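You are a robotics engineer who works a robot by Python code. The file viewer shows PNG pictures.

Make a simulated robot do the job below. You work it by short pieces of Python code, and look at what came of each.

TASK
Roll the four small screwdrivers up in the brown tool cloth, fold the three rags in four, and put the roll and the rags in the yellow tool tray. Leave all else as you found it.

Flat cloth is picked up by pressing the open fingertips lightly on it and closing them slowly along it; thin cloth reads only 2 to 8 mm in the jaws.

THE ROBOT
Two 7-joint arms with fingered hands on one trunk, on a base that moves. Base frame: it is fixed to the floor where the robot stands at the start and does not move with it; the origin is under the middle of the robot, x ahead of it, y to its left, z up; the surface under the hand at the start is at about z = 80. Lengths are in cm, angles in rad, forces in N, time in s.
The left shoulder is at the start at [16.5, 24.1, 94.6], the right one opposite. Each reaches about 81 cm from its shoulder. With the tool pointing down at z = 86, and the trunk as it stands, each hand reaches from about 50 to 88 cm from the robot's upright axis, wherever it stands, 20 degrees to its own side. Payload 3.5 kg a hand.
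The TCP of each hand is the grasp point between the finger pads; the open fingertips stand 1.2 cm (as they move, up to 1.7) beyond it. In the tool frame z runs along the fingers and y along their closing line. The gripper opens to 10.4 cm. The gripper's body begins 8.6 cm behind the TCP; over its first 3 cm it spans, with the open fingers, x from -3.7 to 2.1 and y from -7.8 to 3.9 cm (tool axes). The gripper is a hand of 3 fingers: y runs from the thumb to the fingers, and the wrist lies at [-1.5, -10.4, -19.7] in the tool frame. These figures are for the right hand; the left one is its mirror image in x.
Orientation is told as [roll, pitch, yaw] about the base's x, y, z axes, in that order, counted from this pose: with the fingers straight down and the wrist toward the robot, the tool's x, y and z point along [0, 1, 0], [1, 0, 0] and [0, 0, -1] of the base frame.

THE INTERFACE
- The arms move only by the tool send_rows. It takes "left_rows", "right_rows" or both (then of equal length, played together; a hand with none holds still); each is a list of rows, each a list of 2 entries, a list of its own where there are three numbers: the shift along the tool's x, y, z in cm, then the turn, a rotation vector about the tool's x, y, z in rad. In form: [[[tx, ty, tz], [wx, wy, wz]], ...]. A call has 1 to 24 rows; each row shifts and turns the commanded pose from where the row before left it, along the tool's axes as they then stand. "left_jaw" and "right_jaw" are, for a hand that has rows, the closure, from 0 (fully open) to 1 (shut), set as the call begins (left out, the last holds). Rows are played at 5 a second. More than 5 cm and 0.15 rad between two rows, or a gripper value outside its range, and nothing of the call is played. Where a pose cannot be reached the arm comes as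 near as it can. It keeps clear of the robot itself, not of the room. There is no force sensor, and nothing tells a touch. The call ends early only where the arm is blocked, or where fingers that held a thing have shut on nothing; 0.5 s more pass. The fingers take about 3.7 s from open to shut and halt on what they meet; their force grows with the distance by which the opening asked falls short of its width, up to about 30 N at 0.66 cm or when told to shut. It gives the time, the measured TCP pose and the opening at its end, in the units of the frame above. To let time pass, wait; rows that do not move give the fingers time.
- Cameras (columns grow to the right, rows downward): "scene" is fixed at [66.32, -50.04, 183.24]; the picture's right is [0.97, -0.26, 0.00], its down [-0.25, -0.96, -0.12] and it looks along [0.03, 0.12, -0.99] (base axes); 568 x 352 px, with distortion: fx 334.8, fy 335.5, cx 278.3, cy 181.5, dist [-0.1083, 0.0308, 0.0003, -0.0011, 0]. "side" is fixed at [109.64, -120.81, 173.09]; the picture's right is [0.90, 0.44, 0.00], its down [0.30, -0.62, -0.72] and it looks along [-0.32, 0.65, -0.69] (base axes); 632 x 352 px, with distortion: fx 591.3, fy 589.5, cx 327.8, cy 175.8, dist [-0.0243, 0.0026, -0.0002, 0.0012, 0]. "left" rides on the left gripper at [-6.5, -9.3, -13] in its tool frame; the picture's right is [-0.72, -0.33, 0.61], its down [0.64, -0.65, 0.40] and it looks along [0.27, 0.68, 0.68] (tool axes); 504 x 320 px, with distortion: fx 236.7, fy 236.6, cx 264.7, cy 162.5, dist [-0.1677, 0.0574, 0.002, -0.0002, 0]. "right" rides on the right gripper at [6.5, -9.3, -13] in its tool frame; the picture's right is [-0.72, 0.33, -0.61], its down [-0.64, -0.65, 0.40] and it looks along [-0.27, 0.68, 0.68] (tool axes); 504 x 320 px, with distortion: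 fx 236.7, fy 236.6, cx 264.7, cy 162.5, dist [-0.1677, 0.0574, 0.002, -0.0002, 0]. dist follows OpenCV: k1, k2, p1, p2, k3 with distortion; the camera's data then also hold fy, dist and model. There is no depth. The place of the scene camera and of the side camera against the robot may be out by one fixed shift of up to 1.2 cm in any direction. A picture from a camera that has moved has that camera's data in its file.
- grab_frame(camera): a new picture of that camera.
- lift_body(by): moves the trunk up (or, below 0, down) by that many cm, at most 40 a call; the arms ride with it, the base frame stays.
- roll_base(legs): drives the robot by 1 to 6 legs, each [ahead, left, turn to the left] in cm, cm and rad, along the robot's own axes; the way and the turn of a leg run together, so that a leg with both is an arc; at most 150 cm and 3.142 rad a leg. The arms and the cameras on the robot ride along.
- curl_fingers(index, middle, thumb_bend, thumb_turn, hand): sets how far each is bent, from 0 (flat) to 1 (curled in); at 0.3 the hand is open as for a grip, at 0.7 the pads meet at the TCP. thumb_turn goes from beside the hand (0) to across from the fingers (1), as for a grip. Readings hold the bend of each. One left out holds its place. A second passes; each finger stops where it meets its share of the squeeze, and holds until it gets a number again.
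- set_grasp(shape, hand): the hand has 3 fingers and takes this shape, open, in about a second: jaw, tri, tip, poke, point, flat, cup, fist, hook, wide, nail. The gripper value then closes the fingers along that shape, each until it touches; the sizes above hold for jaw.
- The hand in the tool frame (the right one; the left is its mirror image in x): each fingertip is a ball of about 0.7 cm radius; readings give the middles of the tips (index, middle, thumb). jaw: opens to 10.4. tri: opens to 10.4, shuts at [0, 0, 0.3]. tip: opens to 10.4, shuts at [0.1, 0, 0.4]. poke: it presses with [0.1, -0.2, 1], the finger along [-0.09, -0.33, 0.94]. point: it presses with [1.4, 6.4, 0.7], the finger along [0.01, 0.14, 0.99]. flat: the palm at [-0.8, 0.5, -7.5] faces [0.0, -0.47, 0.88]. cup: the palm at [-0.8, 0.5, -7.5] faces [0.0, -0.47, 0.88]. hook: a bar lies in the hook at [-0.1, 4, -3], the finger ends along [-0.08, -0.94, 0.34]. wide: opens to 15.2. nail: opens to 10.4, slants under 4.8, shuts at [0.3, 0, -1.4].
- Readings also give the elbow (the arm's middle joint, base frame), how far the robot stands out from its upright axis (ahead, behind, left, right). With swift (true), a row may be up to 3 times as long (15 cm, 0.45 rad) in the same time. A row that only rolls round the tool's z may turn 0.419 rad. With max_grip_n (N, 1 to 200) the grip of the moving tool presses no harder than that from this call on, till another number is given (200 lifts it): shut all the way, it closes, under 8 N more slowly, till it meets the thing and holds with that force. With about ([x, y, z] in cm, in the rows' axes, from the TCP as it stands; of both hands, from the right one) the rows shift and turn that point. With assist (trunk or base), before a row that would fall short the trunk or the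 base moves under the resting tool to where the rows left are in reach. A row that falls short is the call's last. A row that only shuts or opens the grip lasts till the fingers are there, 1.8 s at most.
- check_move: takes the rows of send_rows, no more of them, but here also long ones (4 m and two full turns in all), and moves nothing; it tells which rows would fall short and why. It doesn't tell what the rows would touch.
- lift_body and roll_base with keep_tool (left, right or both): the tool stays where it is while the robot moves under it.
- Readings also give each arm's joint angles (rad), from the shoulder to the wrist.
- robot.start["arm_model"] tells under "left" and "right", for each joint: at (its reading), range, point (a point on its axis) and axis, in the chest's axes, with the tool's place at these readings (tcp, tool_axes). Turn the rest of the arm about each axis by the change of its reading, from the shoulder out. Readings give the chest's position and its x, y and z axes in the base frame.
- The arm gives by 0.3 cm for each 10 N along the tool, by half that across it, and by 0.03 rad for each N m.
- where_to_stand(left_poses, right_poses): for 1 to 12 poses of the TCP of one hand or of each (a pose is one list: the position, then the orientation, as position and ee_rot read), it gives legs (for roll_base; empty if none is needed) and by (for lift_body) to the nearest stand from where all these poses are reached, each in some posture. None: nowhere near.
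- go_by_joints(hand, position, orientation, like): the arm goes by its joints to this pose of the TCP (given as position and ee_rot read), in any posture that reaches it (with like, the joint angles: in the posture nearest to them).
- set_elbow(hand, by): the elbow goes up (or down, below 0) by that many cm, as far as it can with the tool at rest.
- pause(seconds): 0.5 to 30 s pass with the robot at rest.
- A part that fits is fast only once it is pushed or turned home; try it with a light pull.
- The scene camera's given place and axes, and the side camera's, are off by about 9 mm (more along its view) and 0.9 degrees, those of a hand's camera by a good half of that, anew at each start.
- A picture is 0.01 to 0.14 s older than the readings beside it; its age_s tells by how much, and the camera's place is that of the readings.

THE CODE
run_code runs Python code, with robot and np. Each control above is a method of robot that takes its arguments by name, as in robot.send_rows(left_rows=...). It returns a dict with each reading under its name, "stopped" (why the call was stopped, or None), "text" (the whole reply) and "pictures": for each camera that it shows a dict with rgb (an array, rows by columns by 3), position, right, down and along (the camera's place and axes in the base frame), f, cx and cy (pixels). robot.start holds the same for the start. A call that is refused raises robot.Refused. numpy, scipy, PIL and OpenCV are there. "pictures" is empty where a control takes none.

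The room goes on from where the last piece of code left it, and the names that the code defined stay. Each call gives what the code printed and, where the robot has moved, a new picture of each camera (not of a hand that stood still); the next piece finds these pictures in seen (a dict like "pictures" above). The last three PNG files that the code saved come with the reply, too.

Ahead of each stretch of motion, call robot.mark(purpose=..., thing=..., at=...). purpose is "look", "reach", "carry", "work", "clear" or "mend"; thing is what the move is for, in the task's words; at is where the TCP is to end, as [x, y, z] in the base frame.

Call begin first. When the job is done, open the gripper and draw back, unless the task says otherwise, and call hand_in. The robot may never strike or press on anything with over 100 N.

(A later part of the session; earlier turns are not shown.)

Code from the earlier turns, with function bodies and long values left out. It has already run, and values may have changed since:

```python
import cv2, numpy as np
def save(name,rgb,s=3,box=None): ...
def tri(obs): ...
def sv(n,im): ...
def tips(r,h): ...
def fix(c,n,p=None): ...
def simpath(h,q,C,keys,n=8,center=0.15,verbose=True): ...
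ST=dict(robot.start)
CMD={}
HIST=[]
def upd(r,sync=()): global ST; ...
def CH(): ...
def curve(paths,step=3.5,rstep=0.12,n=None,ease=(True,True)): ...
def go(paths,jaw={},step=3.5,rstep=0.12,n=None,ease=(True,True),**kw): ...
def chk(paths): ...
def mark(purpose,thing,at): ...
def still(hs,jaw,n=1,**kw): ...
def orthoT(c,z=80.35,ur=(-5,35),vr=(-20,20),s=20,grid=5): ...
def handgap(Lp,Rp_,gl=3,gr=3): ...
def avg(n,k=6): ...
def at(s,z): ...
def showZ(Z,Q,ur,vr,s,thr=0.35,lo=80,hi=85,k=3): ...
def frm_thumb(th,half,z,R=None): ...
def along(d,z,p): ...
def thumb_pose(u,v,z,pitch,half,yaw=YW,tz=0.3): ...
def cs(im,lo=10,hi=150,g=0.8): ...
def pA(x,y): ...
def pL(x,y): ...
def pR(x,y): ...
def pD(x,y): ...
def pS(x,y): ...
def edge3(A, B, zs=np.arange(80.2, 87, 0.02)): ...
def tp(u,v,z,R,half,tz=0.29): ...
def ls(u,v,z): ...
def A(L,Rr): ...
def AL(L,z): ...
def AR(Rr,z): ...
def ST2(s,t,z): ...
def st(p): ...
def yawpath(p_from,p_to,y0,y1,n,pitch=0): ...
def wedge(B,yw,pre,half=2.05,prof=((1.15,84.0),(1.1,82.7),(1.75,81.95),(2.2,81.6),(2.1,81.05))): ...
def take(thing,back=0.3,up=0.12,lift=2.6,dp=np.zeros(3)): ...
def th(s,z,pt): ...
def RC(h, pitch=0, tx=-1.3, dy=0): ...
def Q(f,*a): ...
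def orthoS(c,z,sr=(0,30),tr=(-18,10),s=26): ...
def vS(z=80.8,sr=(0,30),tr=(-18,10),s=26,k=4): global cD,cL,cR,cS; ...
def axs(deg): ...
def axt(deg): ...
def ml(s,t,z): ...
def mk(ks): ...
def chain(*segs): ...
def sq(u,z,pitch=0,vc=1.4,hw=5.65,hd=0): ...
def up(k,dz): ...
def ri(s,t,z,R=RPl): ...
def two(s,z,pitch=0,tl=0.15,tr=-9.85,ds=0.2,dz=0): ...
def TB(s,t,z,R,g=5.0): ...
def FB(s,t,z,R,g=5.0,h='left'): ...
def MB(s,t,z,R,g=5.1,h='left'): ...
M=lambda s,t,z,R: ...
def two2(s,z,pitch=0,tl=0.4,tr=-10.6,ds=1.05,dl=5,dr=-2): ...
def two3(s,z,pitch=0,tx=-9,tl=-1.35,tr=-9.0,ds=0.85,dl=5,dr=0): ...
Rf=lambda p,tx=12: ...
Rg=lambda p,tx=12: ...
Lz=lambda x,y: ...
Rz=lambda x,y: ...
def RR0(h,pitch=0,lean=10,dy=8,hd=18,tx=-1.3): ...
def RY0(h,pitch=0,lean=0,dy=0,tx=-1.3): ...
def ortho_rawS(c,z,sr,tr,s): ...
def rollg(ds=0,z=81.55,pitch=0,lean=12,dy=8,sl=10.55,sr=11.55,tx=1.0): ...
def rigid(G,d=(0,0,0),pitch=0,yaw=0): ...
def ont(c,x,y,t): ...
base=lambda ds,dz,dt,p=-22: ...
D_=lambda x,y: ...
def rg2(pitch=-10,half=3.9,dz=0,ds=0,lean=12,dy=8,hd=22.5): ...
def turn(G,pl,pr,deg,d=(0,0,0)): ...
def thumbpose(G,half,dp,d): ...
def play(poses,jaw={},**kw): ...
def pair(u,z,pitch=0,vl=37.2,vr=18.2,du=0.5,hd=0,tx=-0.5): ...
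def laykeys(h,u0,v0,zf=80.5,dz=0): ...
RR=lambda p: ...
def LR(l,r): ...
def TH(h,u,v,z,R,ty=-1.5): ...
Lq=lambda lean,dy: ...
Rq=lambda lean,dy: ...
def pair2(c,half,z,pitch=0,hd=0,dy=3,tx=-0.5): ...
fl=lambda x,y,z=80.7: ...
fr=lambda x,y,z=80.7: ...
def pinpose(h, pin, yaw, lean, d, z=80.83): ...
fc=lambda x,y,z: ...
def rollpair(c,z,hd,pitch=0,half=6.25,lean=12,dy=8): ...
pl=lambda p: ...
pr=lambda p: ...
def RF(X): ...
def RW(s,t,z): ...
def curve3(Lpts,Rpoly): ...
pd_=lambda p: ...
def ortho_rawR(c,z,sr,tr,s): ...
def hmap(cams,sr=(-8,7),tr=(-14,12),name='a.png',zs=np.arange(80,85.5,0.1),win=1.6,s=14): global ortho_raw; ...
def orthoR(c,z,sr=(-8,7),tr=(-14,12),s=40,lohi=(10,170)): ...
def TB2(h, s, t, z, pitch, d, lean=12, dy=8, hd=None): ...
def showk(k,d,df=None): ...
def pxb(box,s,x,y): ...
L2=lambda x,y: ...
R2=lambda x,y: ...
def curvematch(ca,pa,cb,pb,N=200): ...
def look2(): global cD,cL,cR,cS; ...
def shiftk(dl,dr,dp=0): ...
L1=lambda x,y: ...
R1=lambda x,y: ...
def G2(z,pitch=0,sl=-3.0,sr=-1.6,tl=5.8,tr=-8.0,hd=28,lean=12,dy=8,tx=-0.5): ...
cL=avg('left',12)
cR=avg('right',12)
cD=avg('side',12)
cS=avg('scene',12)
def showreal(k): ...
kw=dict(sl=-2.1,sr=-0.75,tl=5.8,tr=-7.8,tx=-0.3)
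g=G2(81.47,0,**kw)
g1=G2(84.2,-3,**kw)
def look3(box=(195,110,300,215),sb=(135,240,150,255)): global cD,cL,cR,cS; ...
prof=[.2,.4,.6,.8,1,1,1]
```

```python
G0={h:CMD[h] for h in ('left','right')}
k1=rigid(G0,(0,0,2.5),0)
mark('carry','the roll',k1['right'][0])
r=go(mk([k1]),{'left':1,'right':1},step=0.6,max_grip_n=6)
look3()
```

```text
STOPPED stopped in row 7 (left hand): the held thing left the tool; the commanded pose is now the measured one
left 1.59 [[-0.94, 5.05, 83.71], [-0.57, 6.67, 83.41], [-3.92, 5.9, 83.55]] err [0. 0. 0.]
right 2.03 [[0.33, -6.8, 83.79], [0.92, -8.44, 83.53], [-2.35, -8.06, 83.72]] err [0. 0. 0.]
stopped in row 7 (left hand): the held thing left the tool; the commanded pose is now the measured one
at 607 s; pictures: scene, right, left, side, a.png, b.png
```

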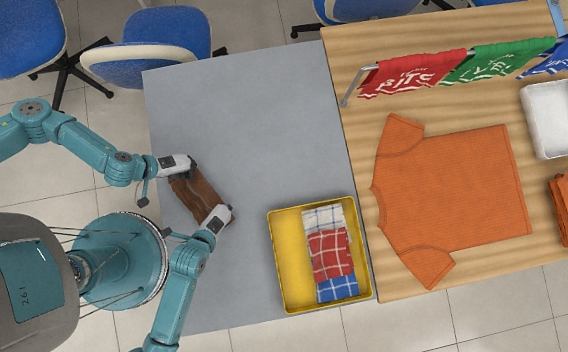

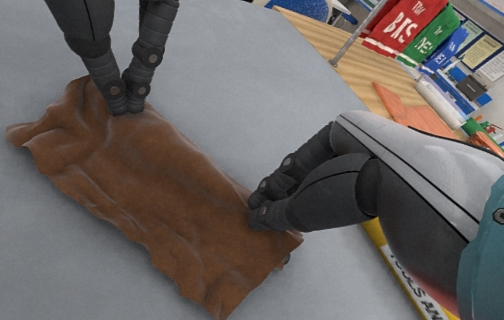

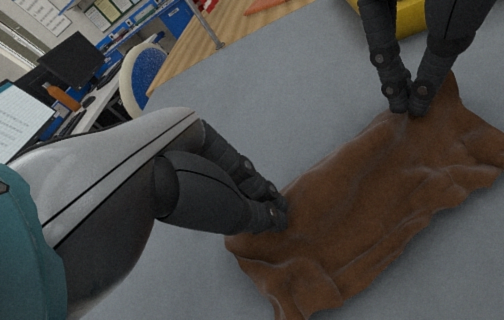

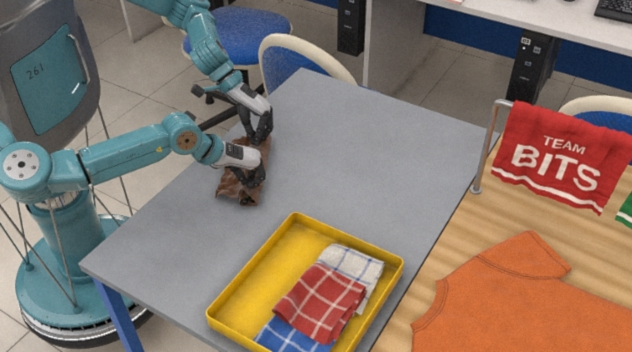

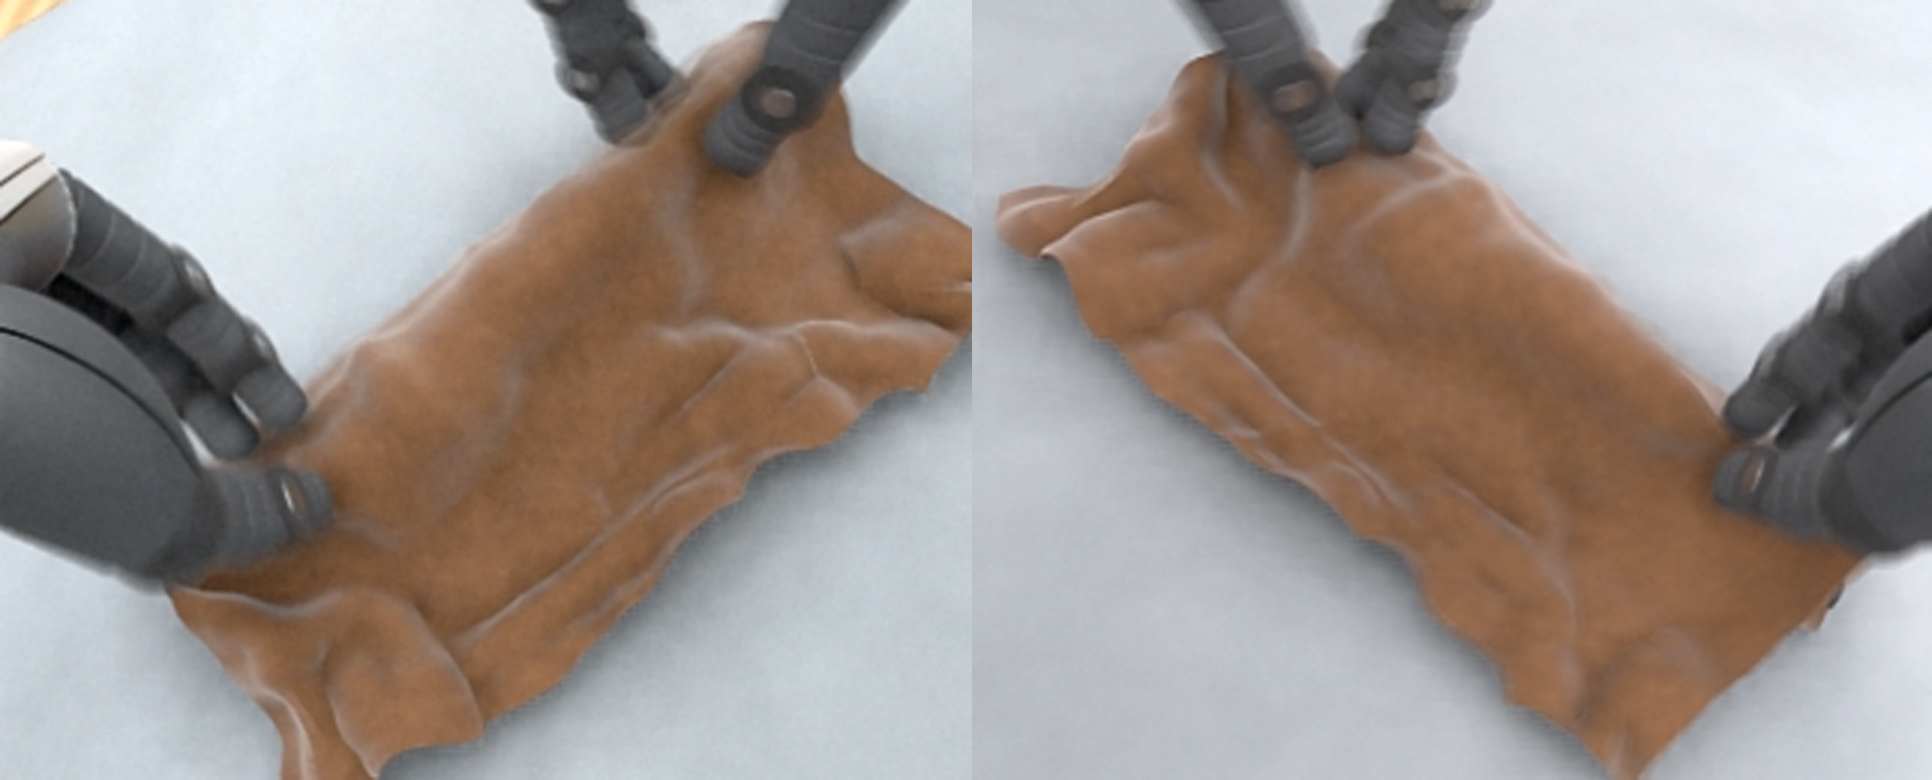

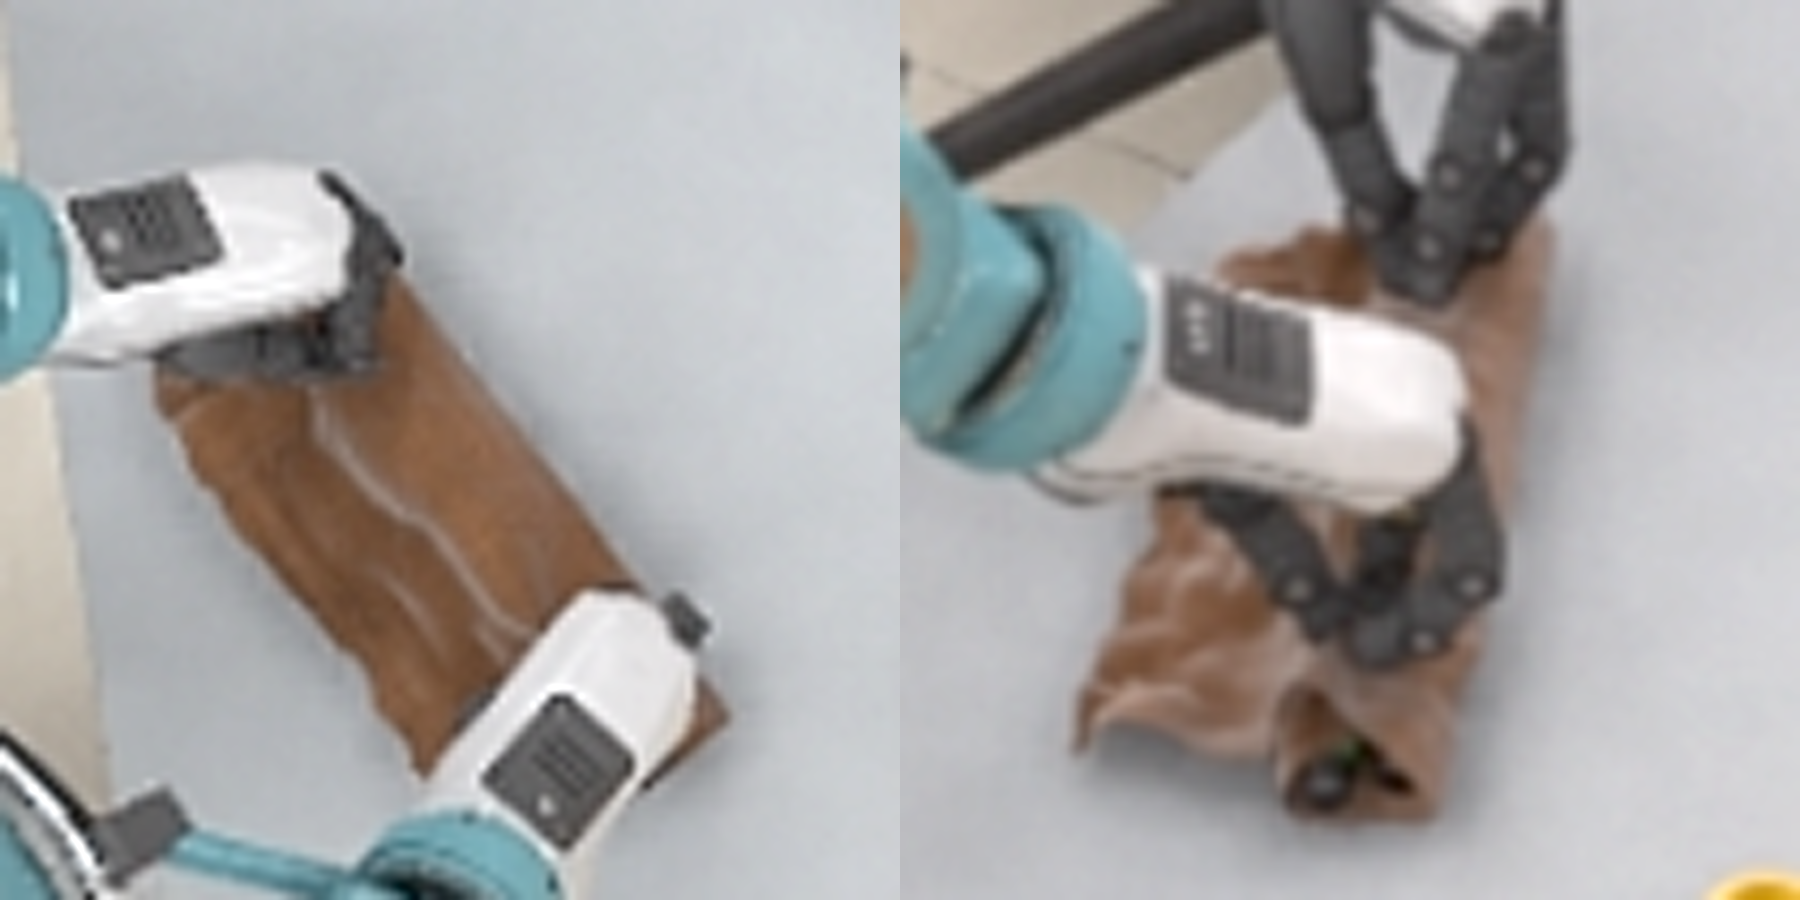

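```python
r=robot.grab_frame(camera='side');print({k:v for k,v in r.items() if k in('left_grip_width','right_grip_width','time')})
if 'left_grip_width' in r: upd({k:v for k,v in r.items() if k!='pictures'})
look3()
cL=avg('left',12);cR=avg('right',12)
Z,Qq=hmap([cL,cR],sr=(-12,4),tr=(-14,12),name='c.png',win=1.3)
```

```text
{}
left 1.59 [[-0.94, 5.05, 83.71], [-0.57, 6.67, 83.41], [-3.92, 5.9, 83.55]] err [0. 0. 0.]
right 2.03 [[0.33, -6.8, 83.79], [0.92, -8.44, 83.53], [-2.35, -8.06, 83.72]] err [0. 0. 0.]
stopped in row 7 (left hand): the held thing left the tool; the commanded pose is now the measured one
at 607 s; pictures: a.png, b.png, c.png
```

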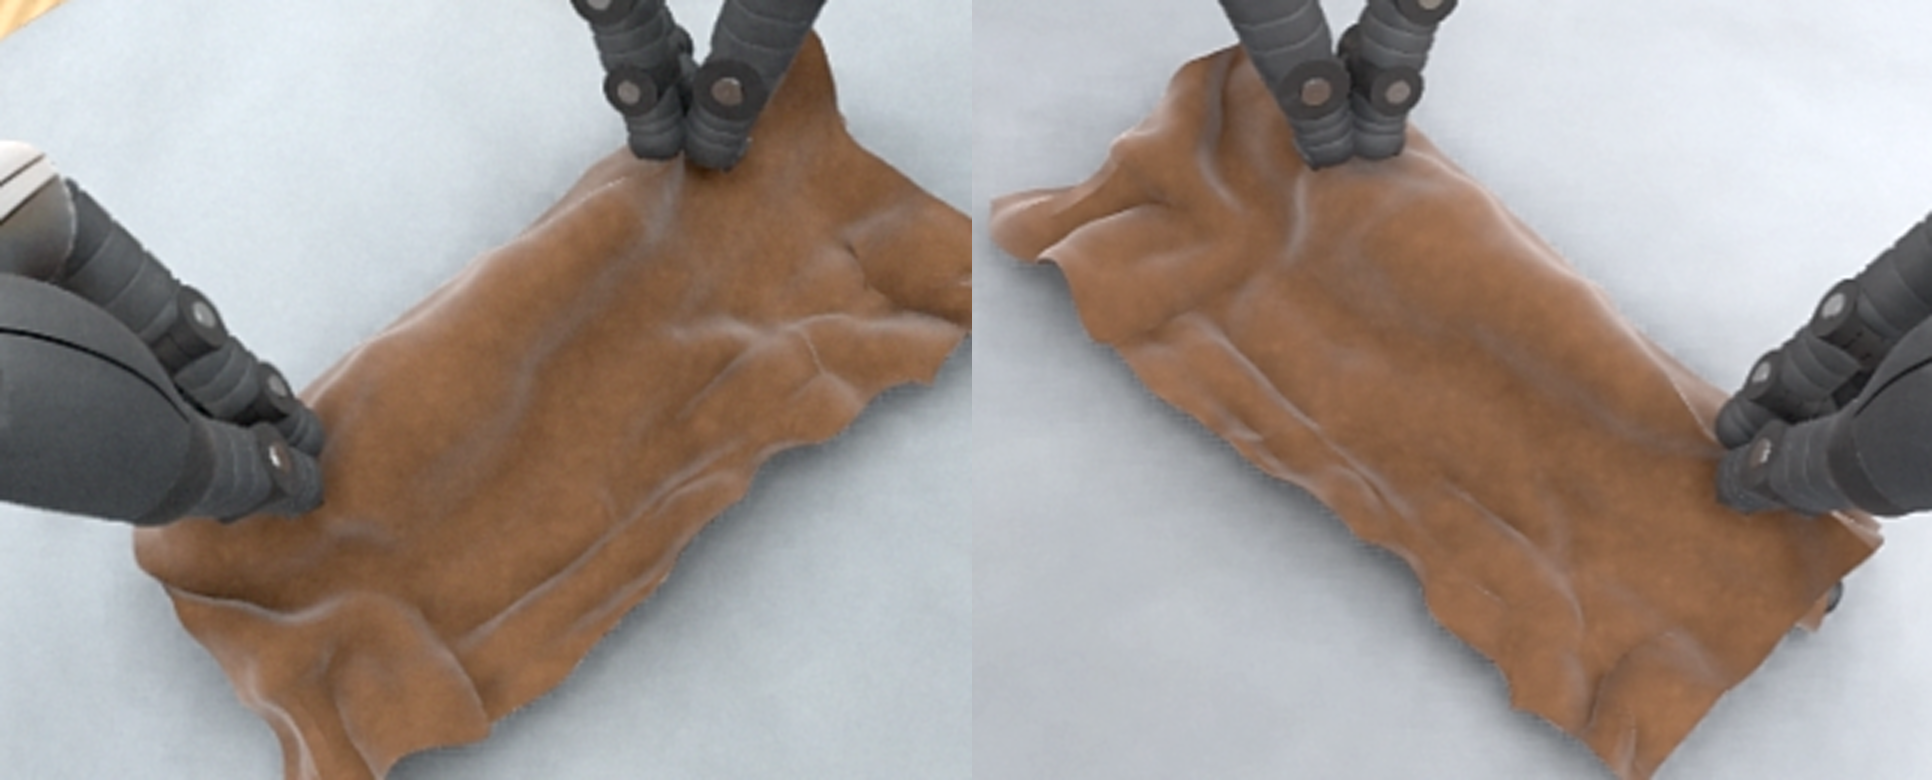

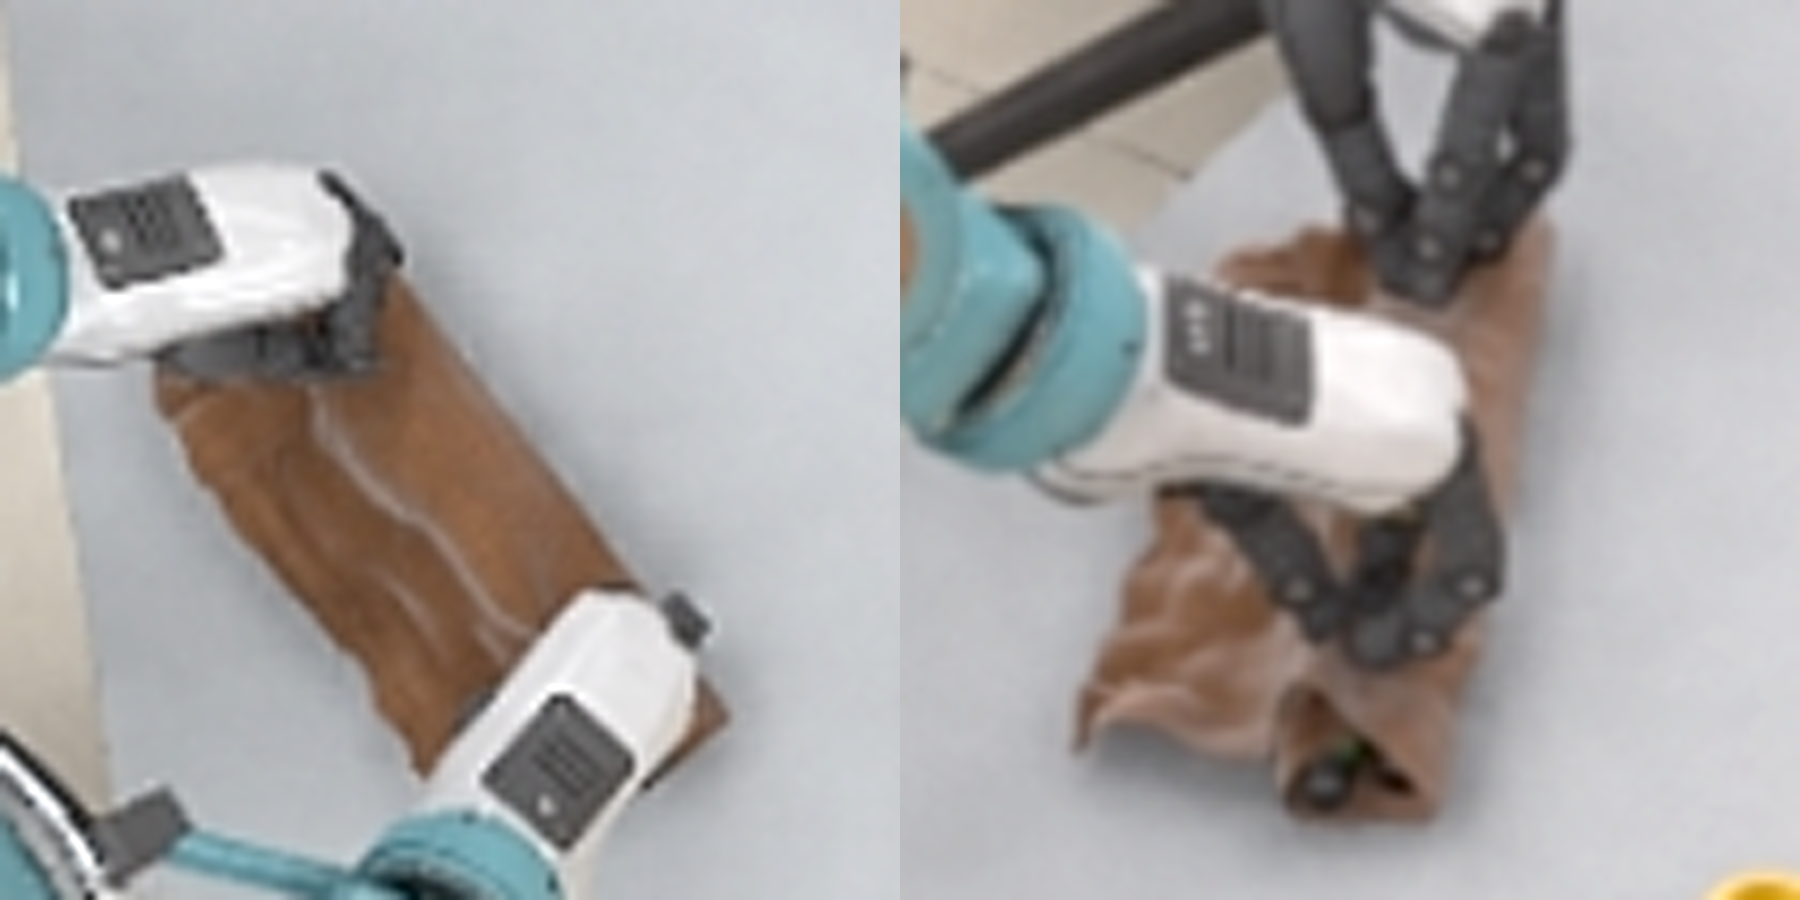

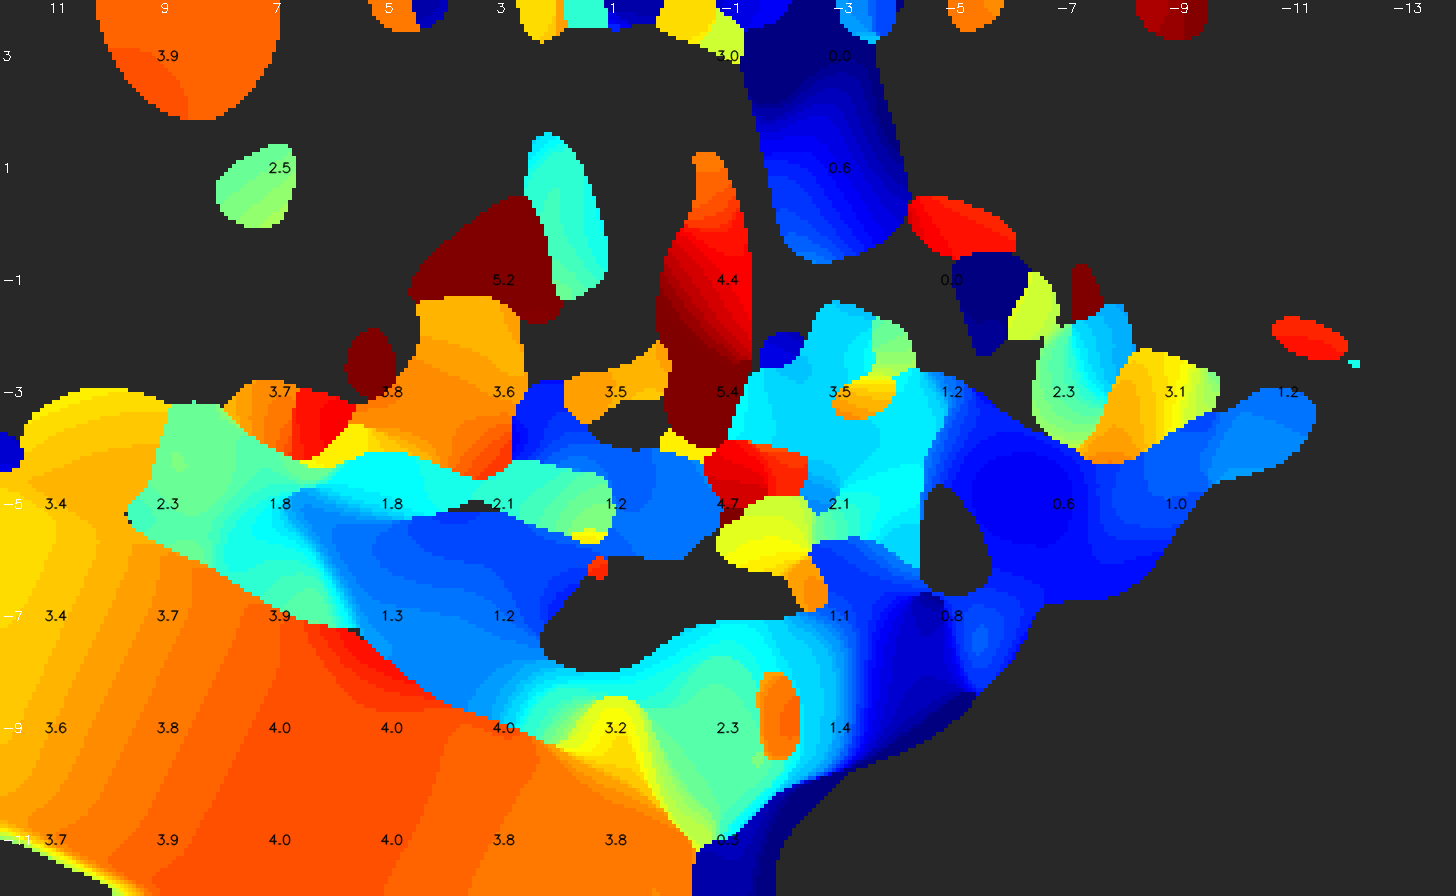

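```python
for i,(s_,p_) in enumerate(HIST):
    wl,wr=s_['left_grip_width'],s_['right_grip_width']
    if s_['time']<330 and (0.8<wl<2.6 or 0.8<wr<2.6): print(i,s_['time'],wl,wr,np.round(s_['left_position'][2],1),np.round(s_['right_position'][2],1),end=' | ')
cD=avg('side',16);cR=avg('right',16);cS=avg('scene',16)
save('a.png',cs(cD['rgb'],5,150),28,(228,185,268,213))
save('b.png',cs(cR['rgb'],5,150),14,(250,215,320,285))
save('c.png',cs(robot.start['pictures']['side']['rgb'],5,190),3)
```

```text
at 607 s; pictures: a.png, b.png, c.png
```

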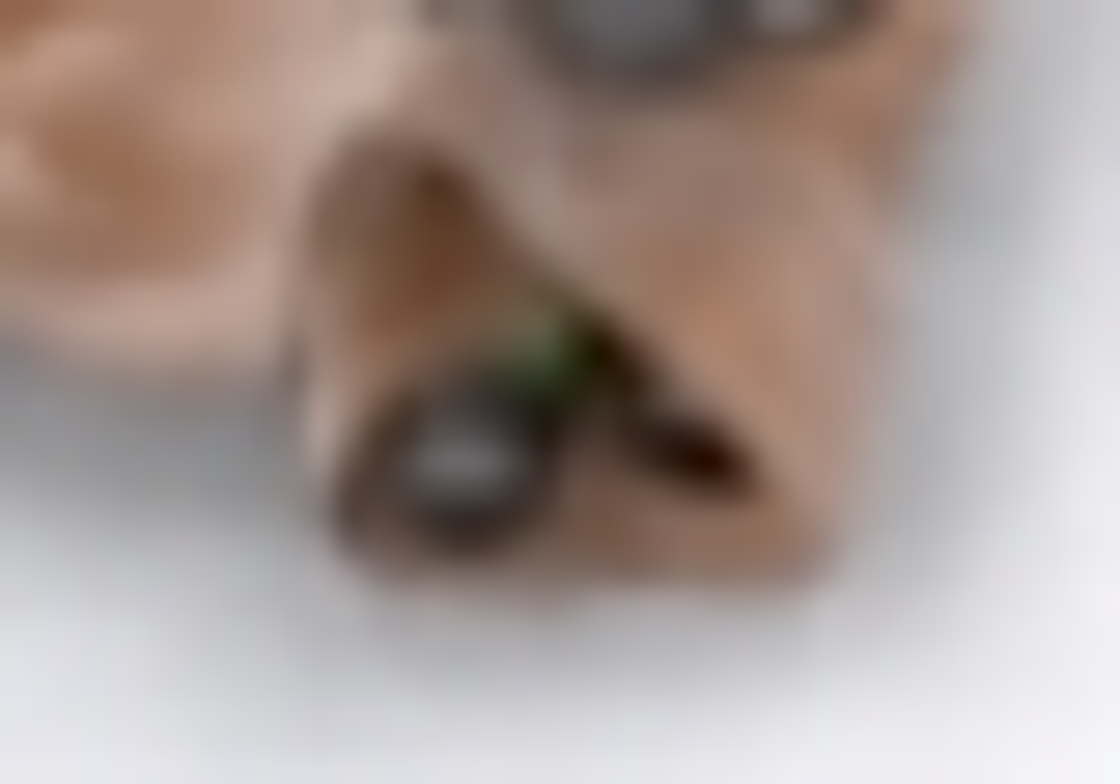

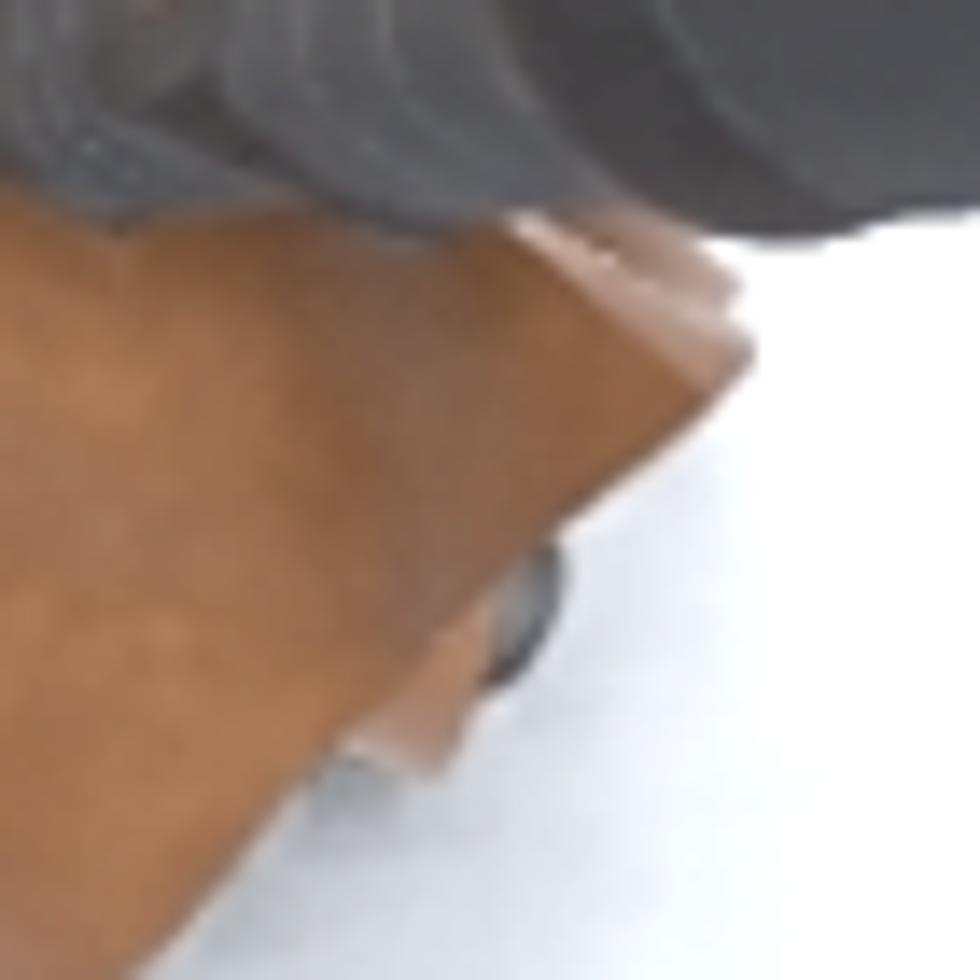

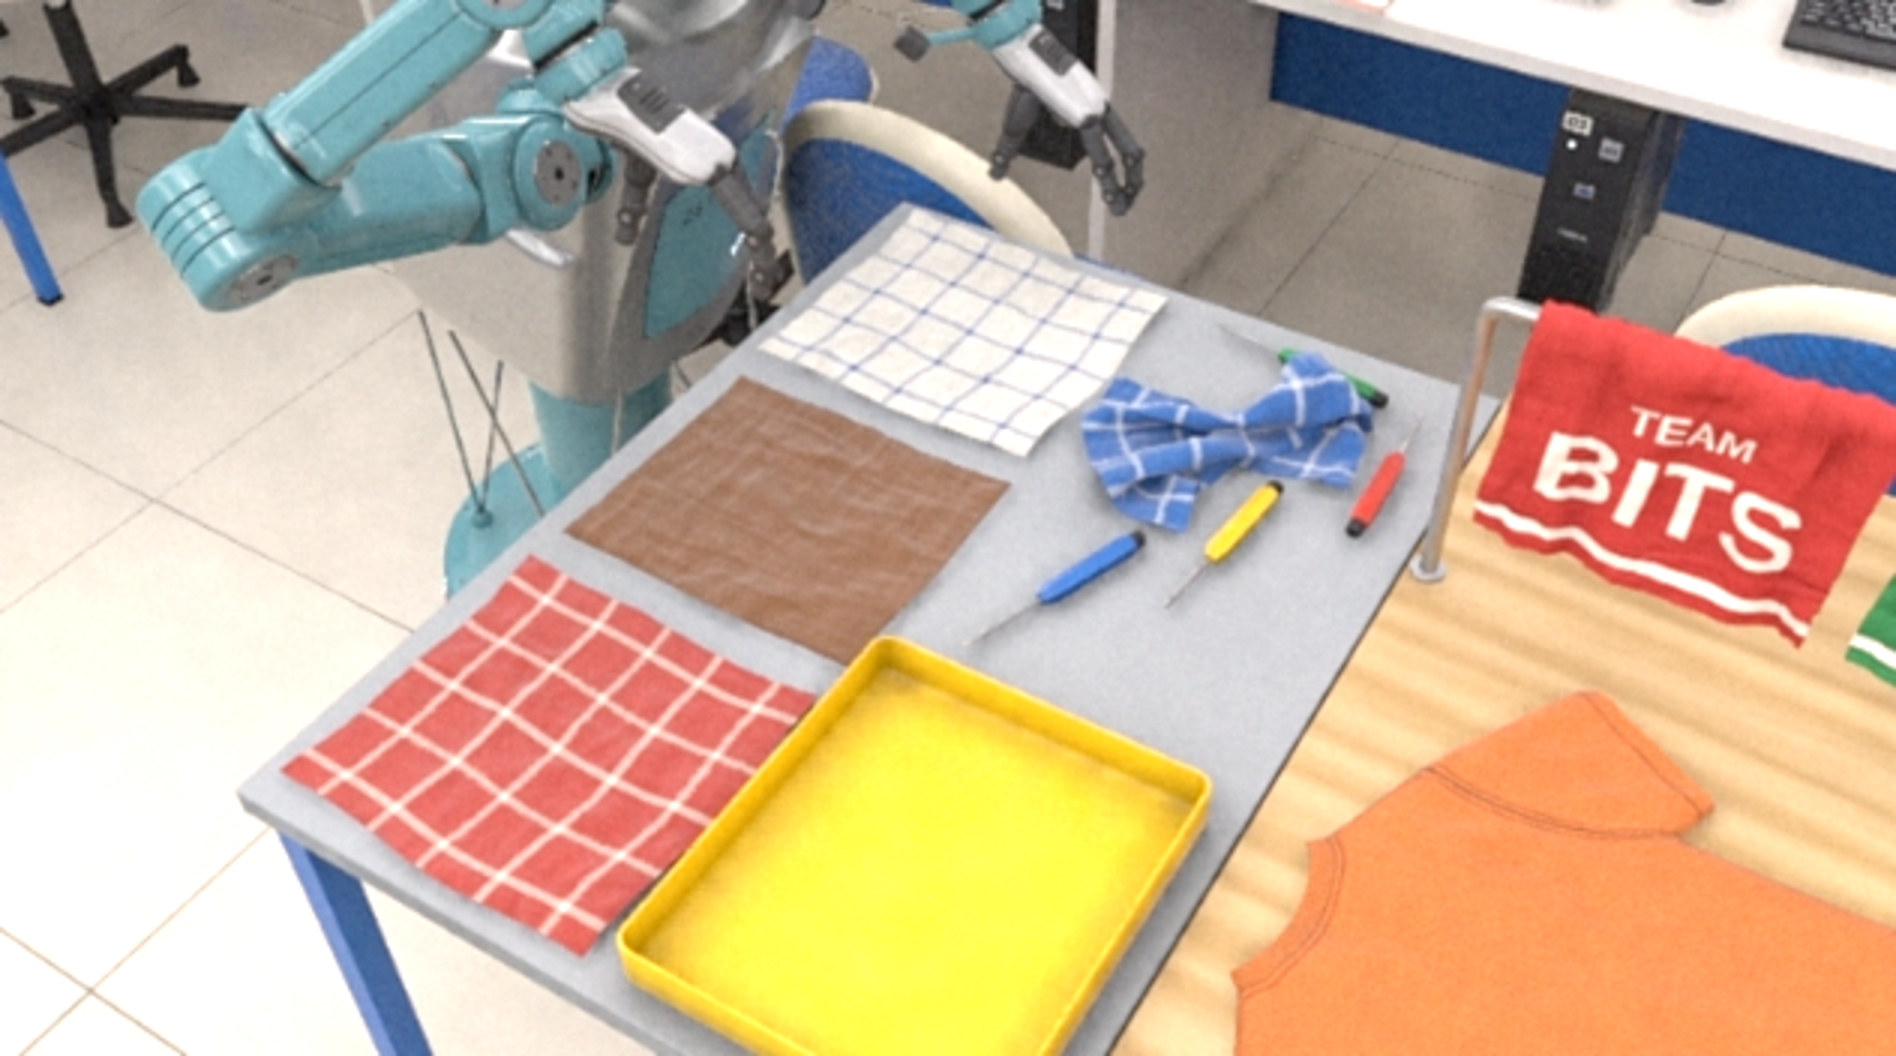

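```python
print(len(HIST),[ (round(s_['time']),s_['left_grip_width'],s_['right_grip_width']) for s_,p_ in HIST if 0.6<s_['left_grip_width']<2.8 or 0.6<s_['right_grip_width']<2.8])
c0=fix(robot.start['pictures']['side'],'side');c1=fix(robot.start['pictures']['scene'],'scene')
sv('a.png',np.hstack([orthoT(c1,81,(26,54),(-10,30)),orthoT(c0,81,(26,54),(-10,30))]))
X,e=tri([(cD,*pxb((228,185),28,465,455)),(cR,*pxb((250,215),14,480,600))]);print('green butt',RF(X),e)
```

```text
1 []
green butt [ -1.22 -11.89  81.16] [0.06, 0.06]
at 607 s; pictures: a.png
```

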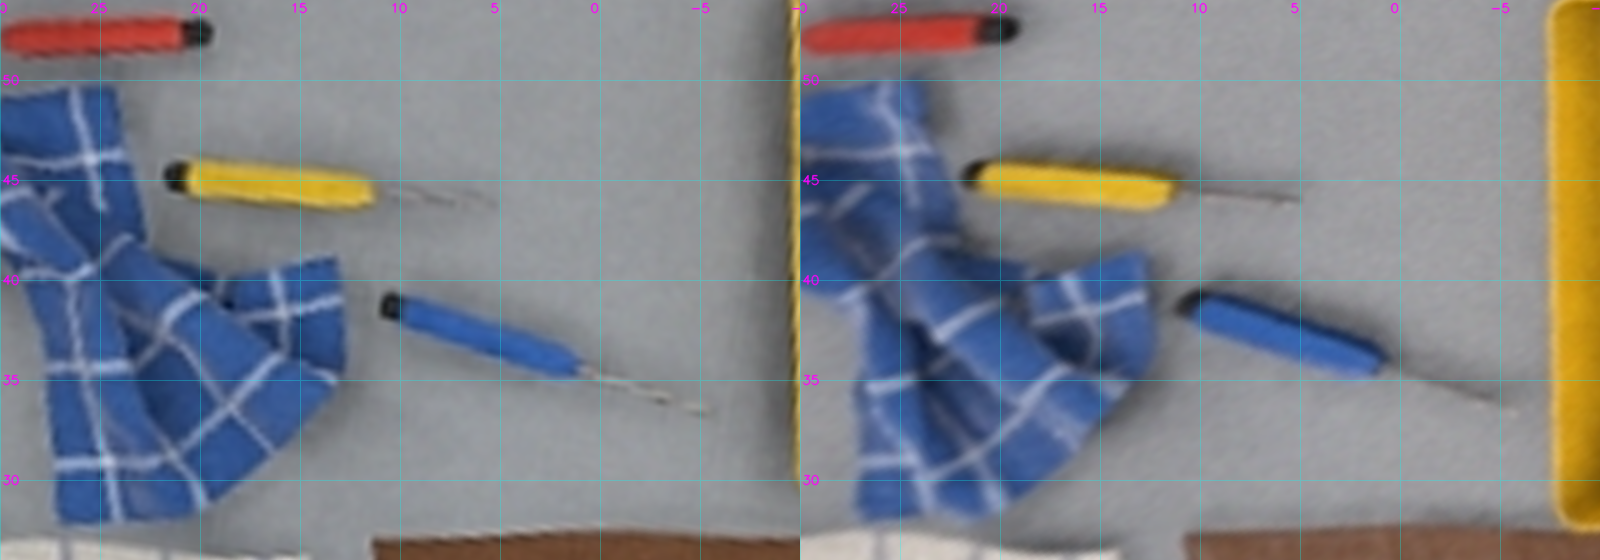

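```python
FT={'left':np.array([[-0.57,2.49,0.38],[1.1,2.5,0.34],[-0.02,-2.62,0.27]]),'right':np.array([[0.62,2.56,0.48],[-1.09,2.62,0.38],[-0.02,-2.54,0.3]])}
def G3(zl,zr,pitch=0,sl=-2.2,sr=-0.8,tl=5.9,tr=-8.0,hd=28,lean=4,dy=15,tx=(-0.6,-1.0)):
    return {'left':(RW(sl,tl,zl),RR0('left',pitch,lean-1,dy,hd,tx[0])),'right':(RW(sr,tr,zr),RR0('right',pitch,lean,dy,hd,tx[1]))}
g=G3(81.07,81.17)
for h in g: print(h,[RF(g[h][0]+g[h][1]@t).tolist() for t in FT[h]])
print(handgap(g['left'],g['right'],4,4))
kg=G3(85.6,85.6)
P=curve(mk([kg]),n=11);print(chk(P)['text'][:40],[handgap(a,b,3,3)[0] for a,b in zip(P['left'],P['right'])])
for h in g:
    q,res=simpath(h,np.array(ST[h+'_joint angles']),CH(),[('a',)+kg[h],('g',)+g[h],('up',)+G3(89,89,-20)[h]])
```

```text
left [[0.14, 4.85, 80.78], [0.47, 6.49, 80.73], [-4.77, 6.36, 80.74]]
right [[1.42, -6.55, 80.82], [2.04, -8.15, 80.81], [-3.19, -8.82, 80.78]]
(2.7, 13, 13)
every row is in reach
left fingertips at the last pose, as now bent (base frame): [[45.5, -32.4, 85.3], [45.2, -30.7, 85.2], [44.5, -31.8, 85.1]]
right fingertips at the last pose, as now bent (base frame): [[50.9, -43.7, 85.3], [52.0, -45.1, 85.0], [50.5, -45.0, 85.1]]
every row is in reach
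left fingertips at [3.8, 3.7, 3.5, 3.4, 3.3, 3.1, 3.0, 2.9, 2.8, 2.7, 2.7]
   left a err 0.00 mg 0.72 [ 1.23  0.5  -1.28  1.65  0.56 -1.28  1.14] elbow [-23.37  23.23 104.19]
   left g err 0.00 mg 0.74 [ 1.16  0.48 -1.32  1.58  0.5  -1.18  1.16] elbow [-23.9   22.52 102.45]
   left up err 0.00 mg 0.64 [ 1.14  0.53 -1.29  1.88  0.11 -1.36  1.25] elbow [-25.12  23.67 102.17]
   right a err 0.00 mg 0.73 [ 1.28  0.33 -1.24  1.29  0.89 -0.96  0.47] elbow [ -4.84 -41.45 104.91]
   right g err 0.00 mg 0.70 [ 1.2   0.3  -1.24  1.21  0.84 -0.88  0.44] elbow [ -5.86 -40.7  102.77]
   right up err 0.00 mg 0.72 [ 1.11  0.45 -1.14  1.61  0.43 -0.84  0.67] elbow [ -7.06 -45.68 101.34]
at 607 s; pictures: scene, side
```

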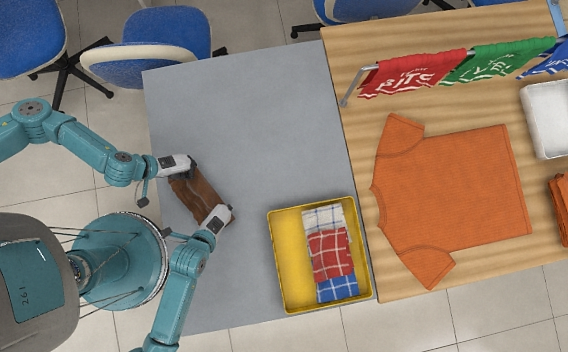

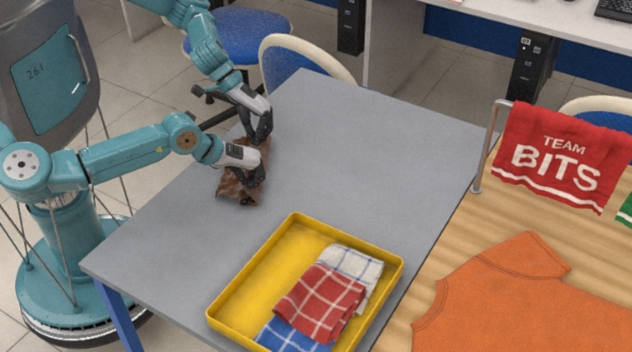

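```python
mark('mend','the roll',kg['right'][0])
r=play(P,{'left':0.33,'right':0.38},max_grip_n=15)
look3()
sv('c.png',np.hstack([orthoR(cS,82,(-12,5),s=30,lohi=(5,190)),orthoR(cL,82,(-12,5),s=30,lohi=(5,150))]))
```

```text
left 6.76 [[1.77, 4.51, 85.35], [2.08, 6.15, 85.24], [-6.45, 6.72, 85.13]] err [-0.04  0.03  0.  ]
right 6.38 [[2.67, -6.06, 85.34], [3.25, -7.71, 85.15], [-4.65, -9.18, 85.03]] err [-0.05  0.03 -0.04]
None
at 609 s; pictures: scene, right, left, side, a.png, b.png, c.png
```

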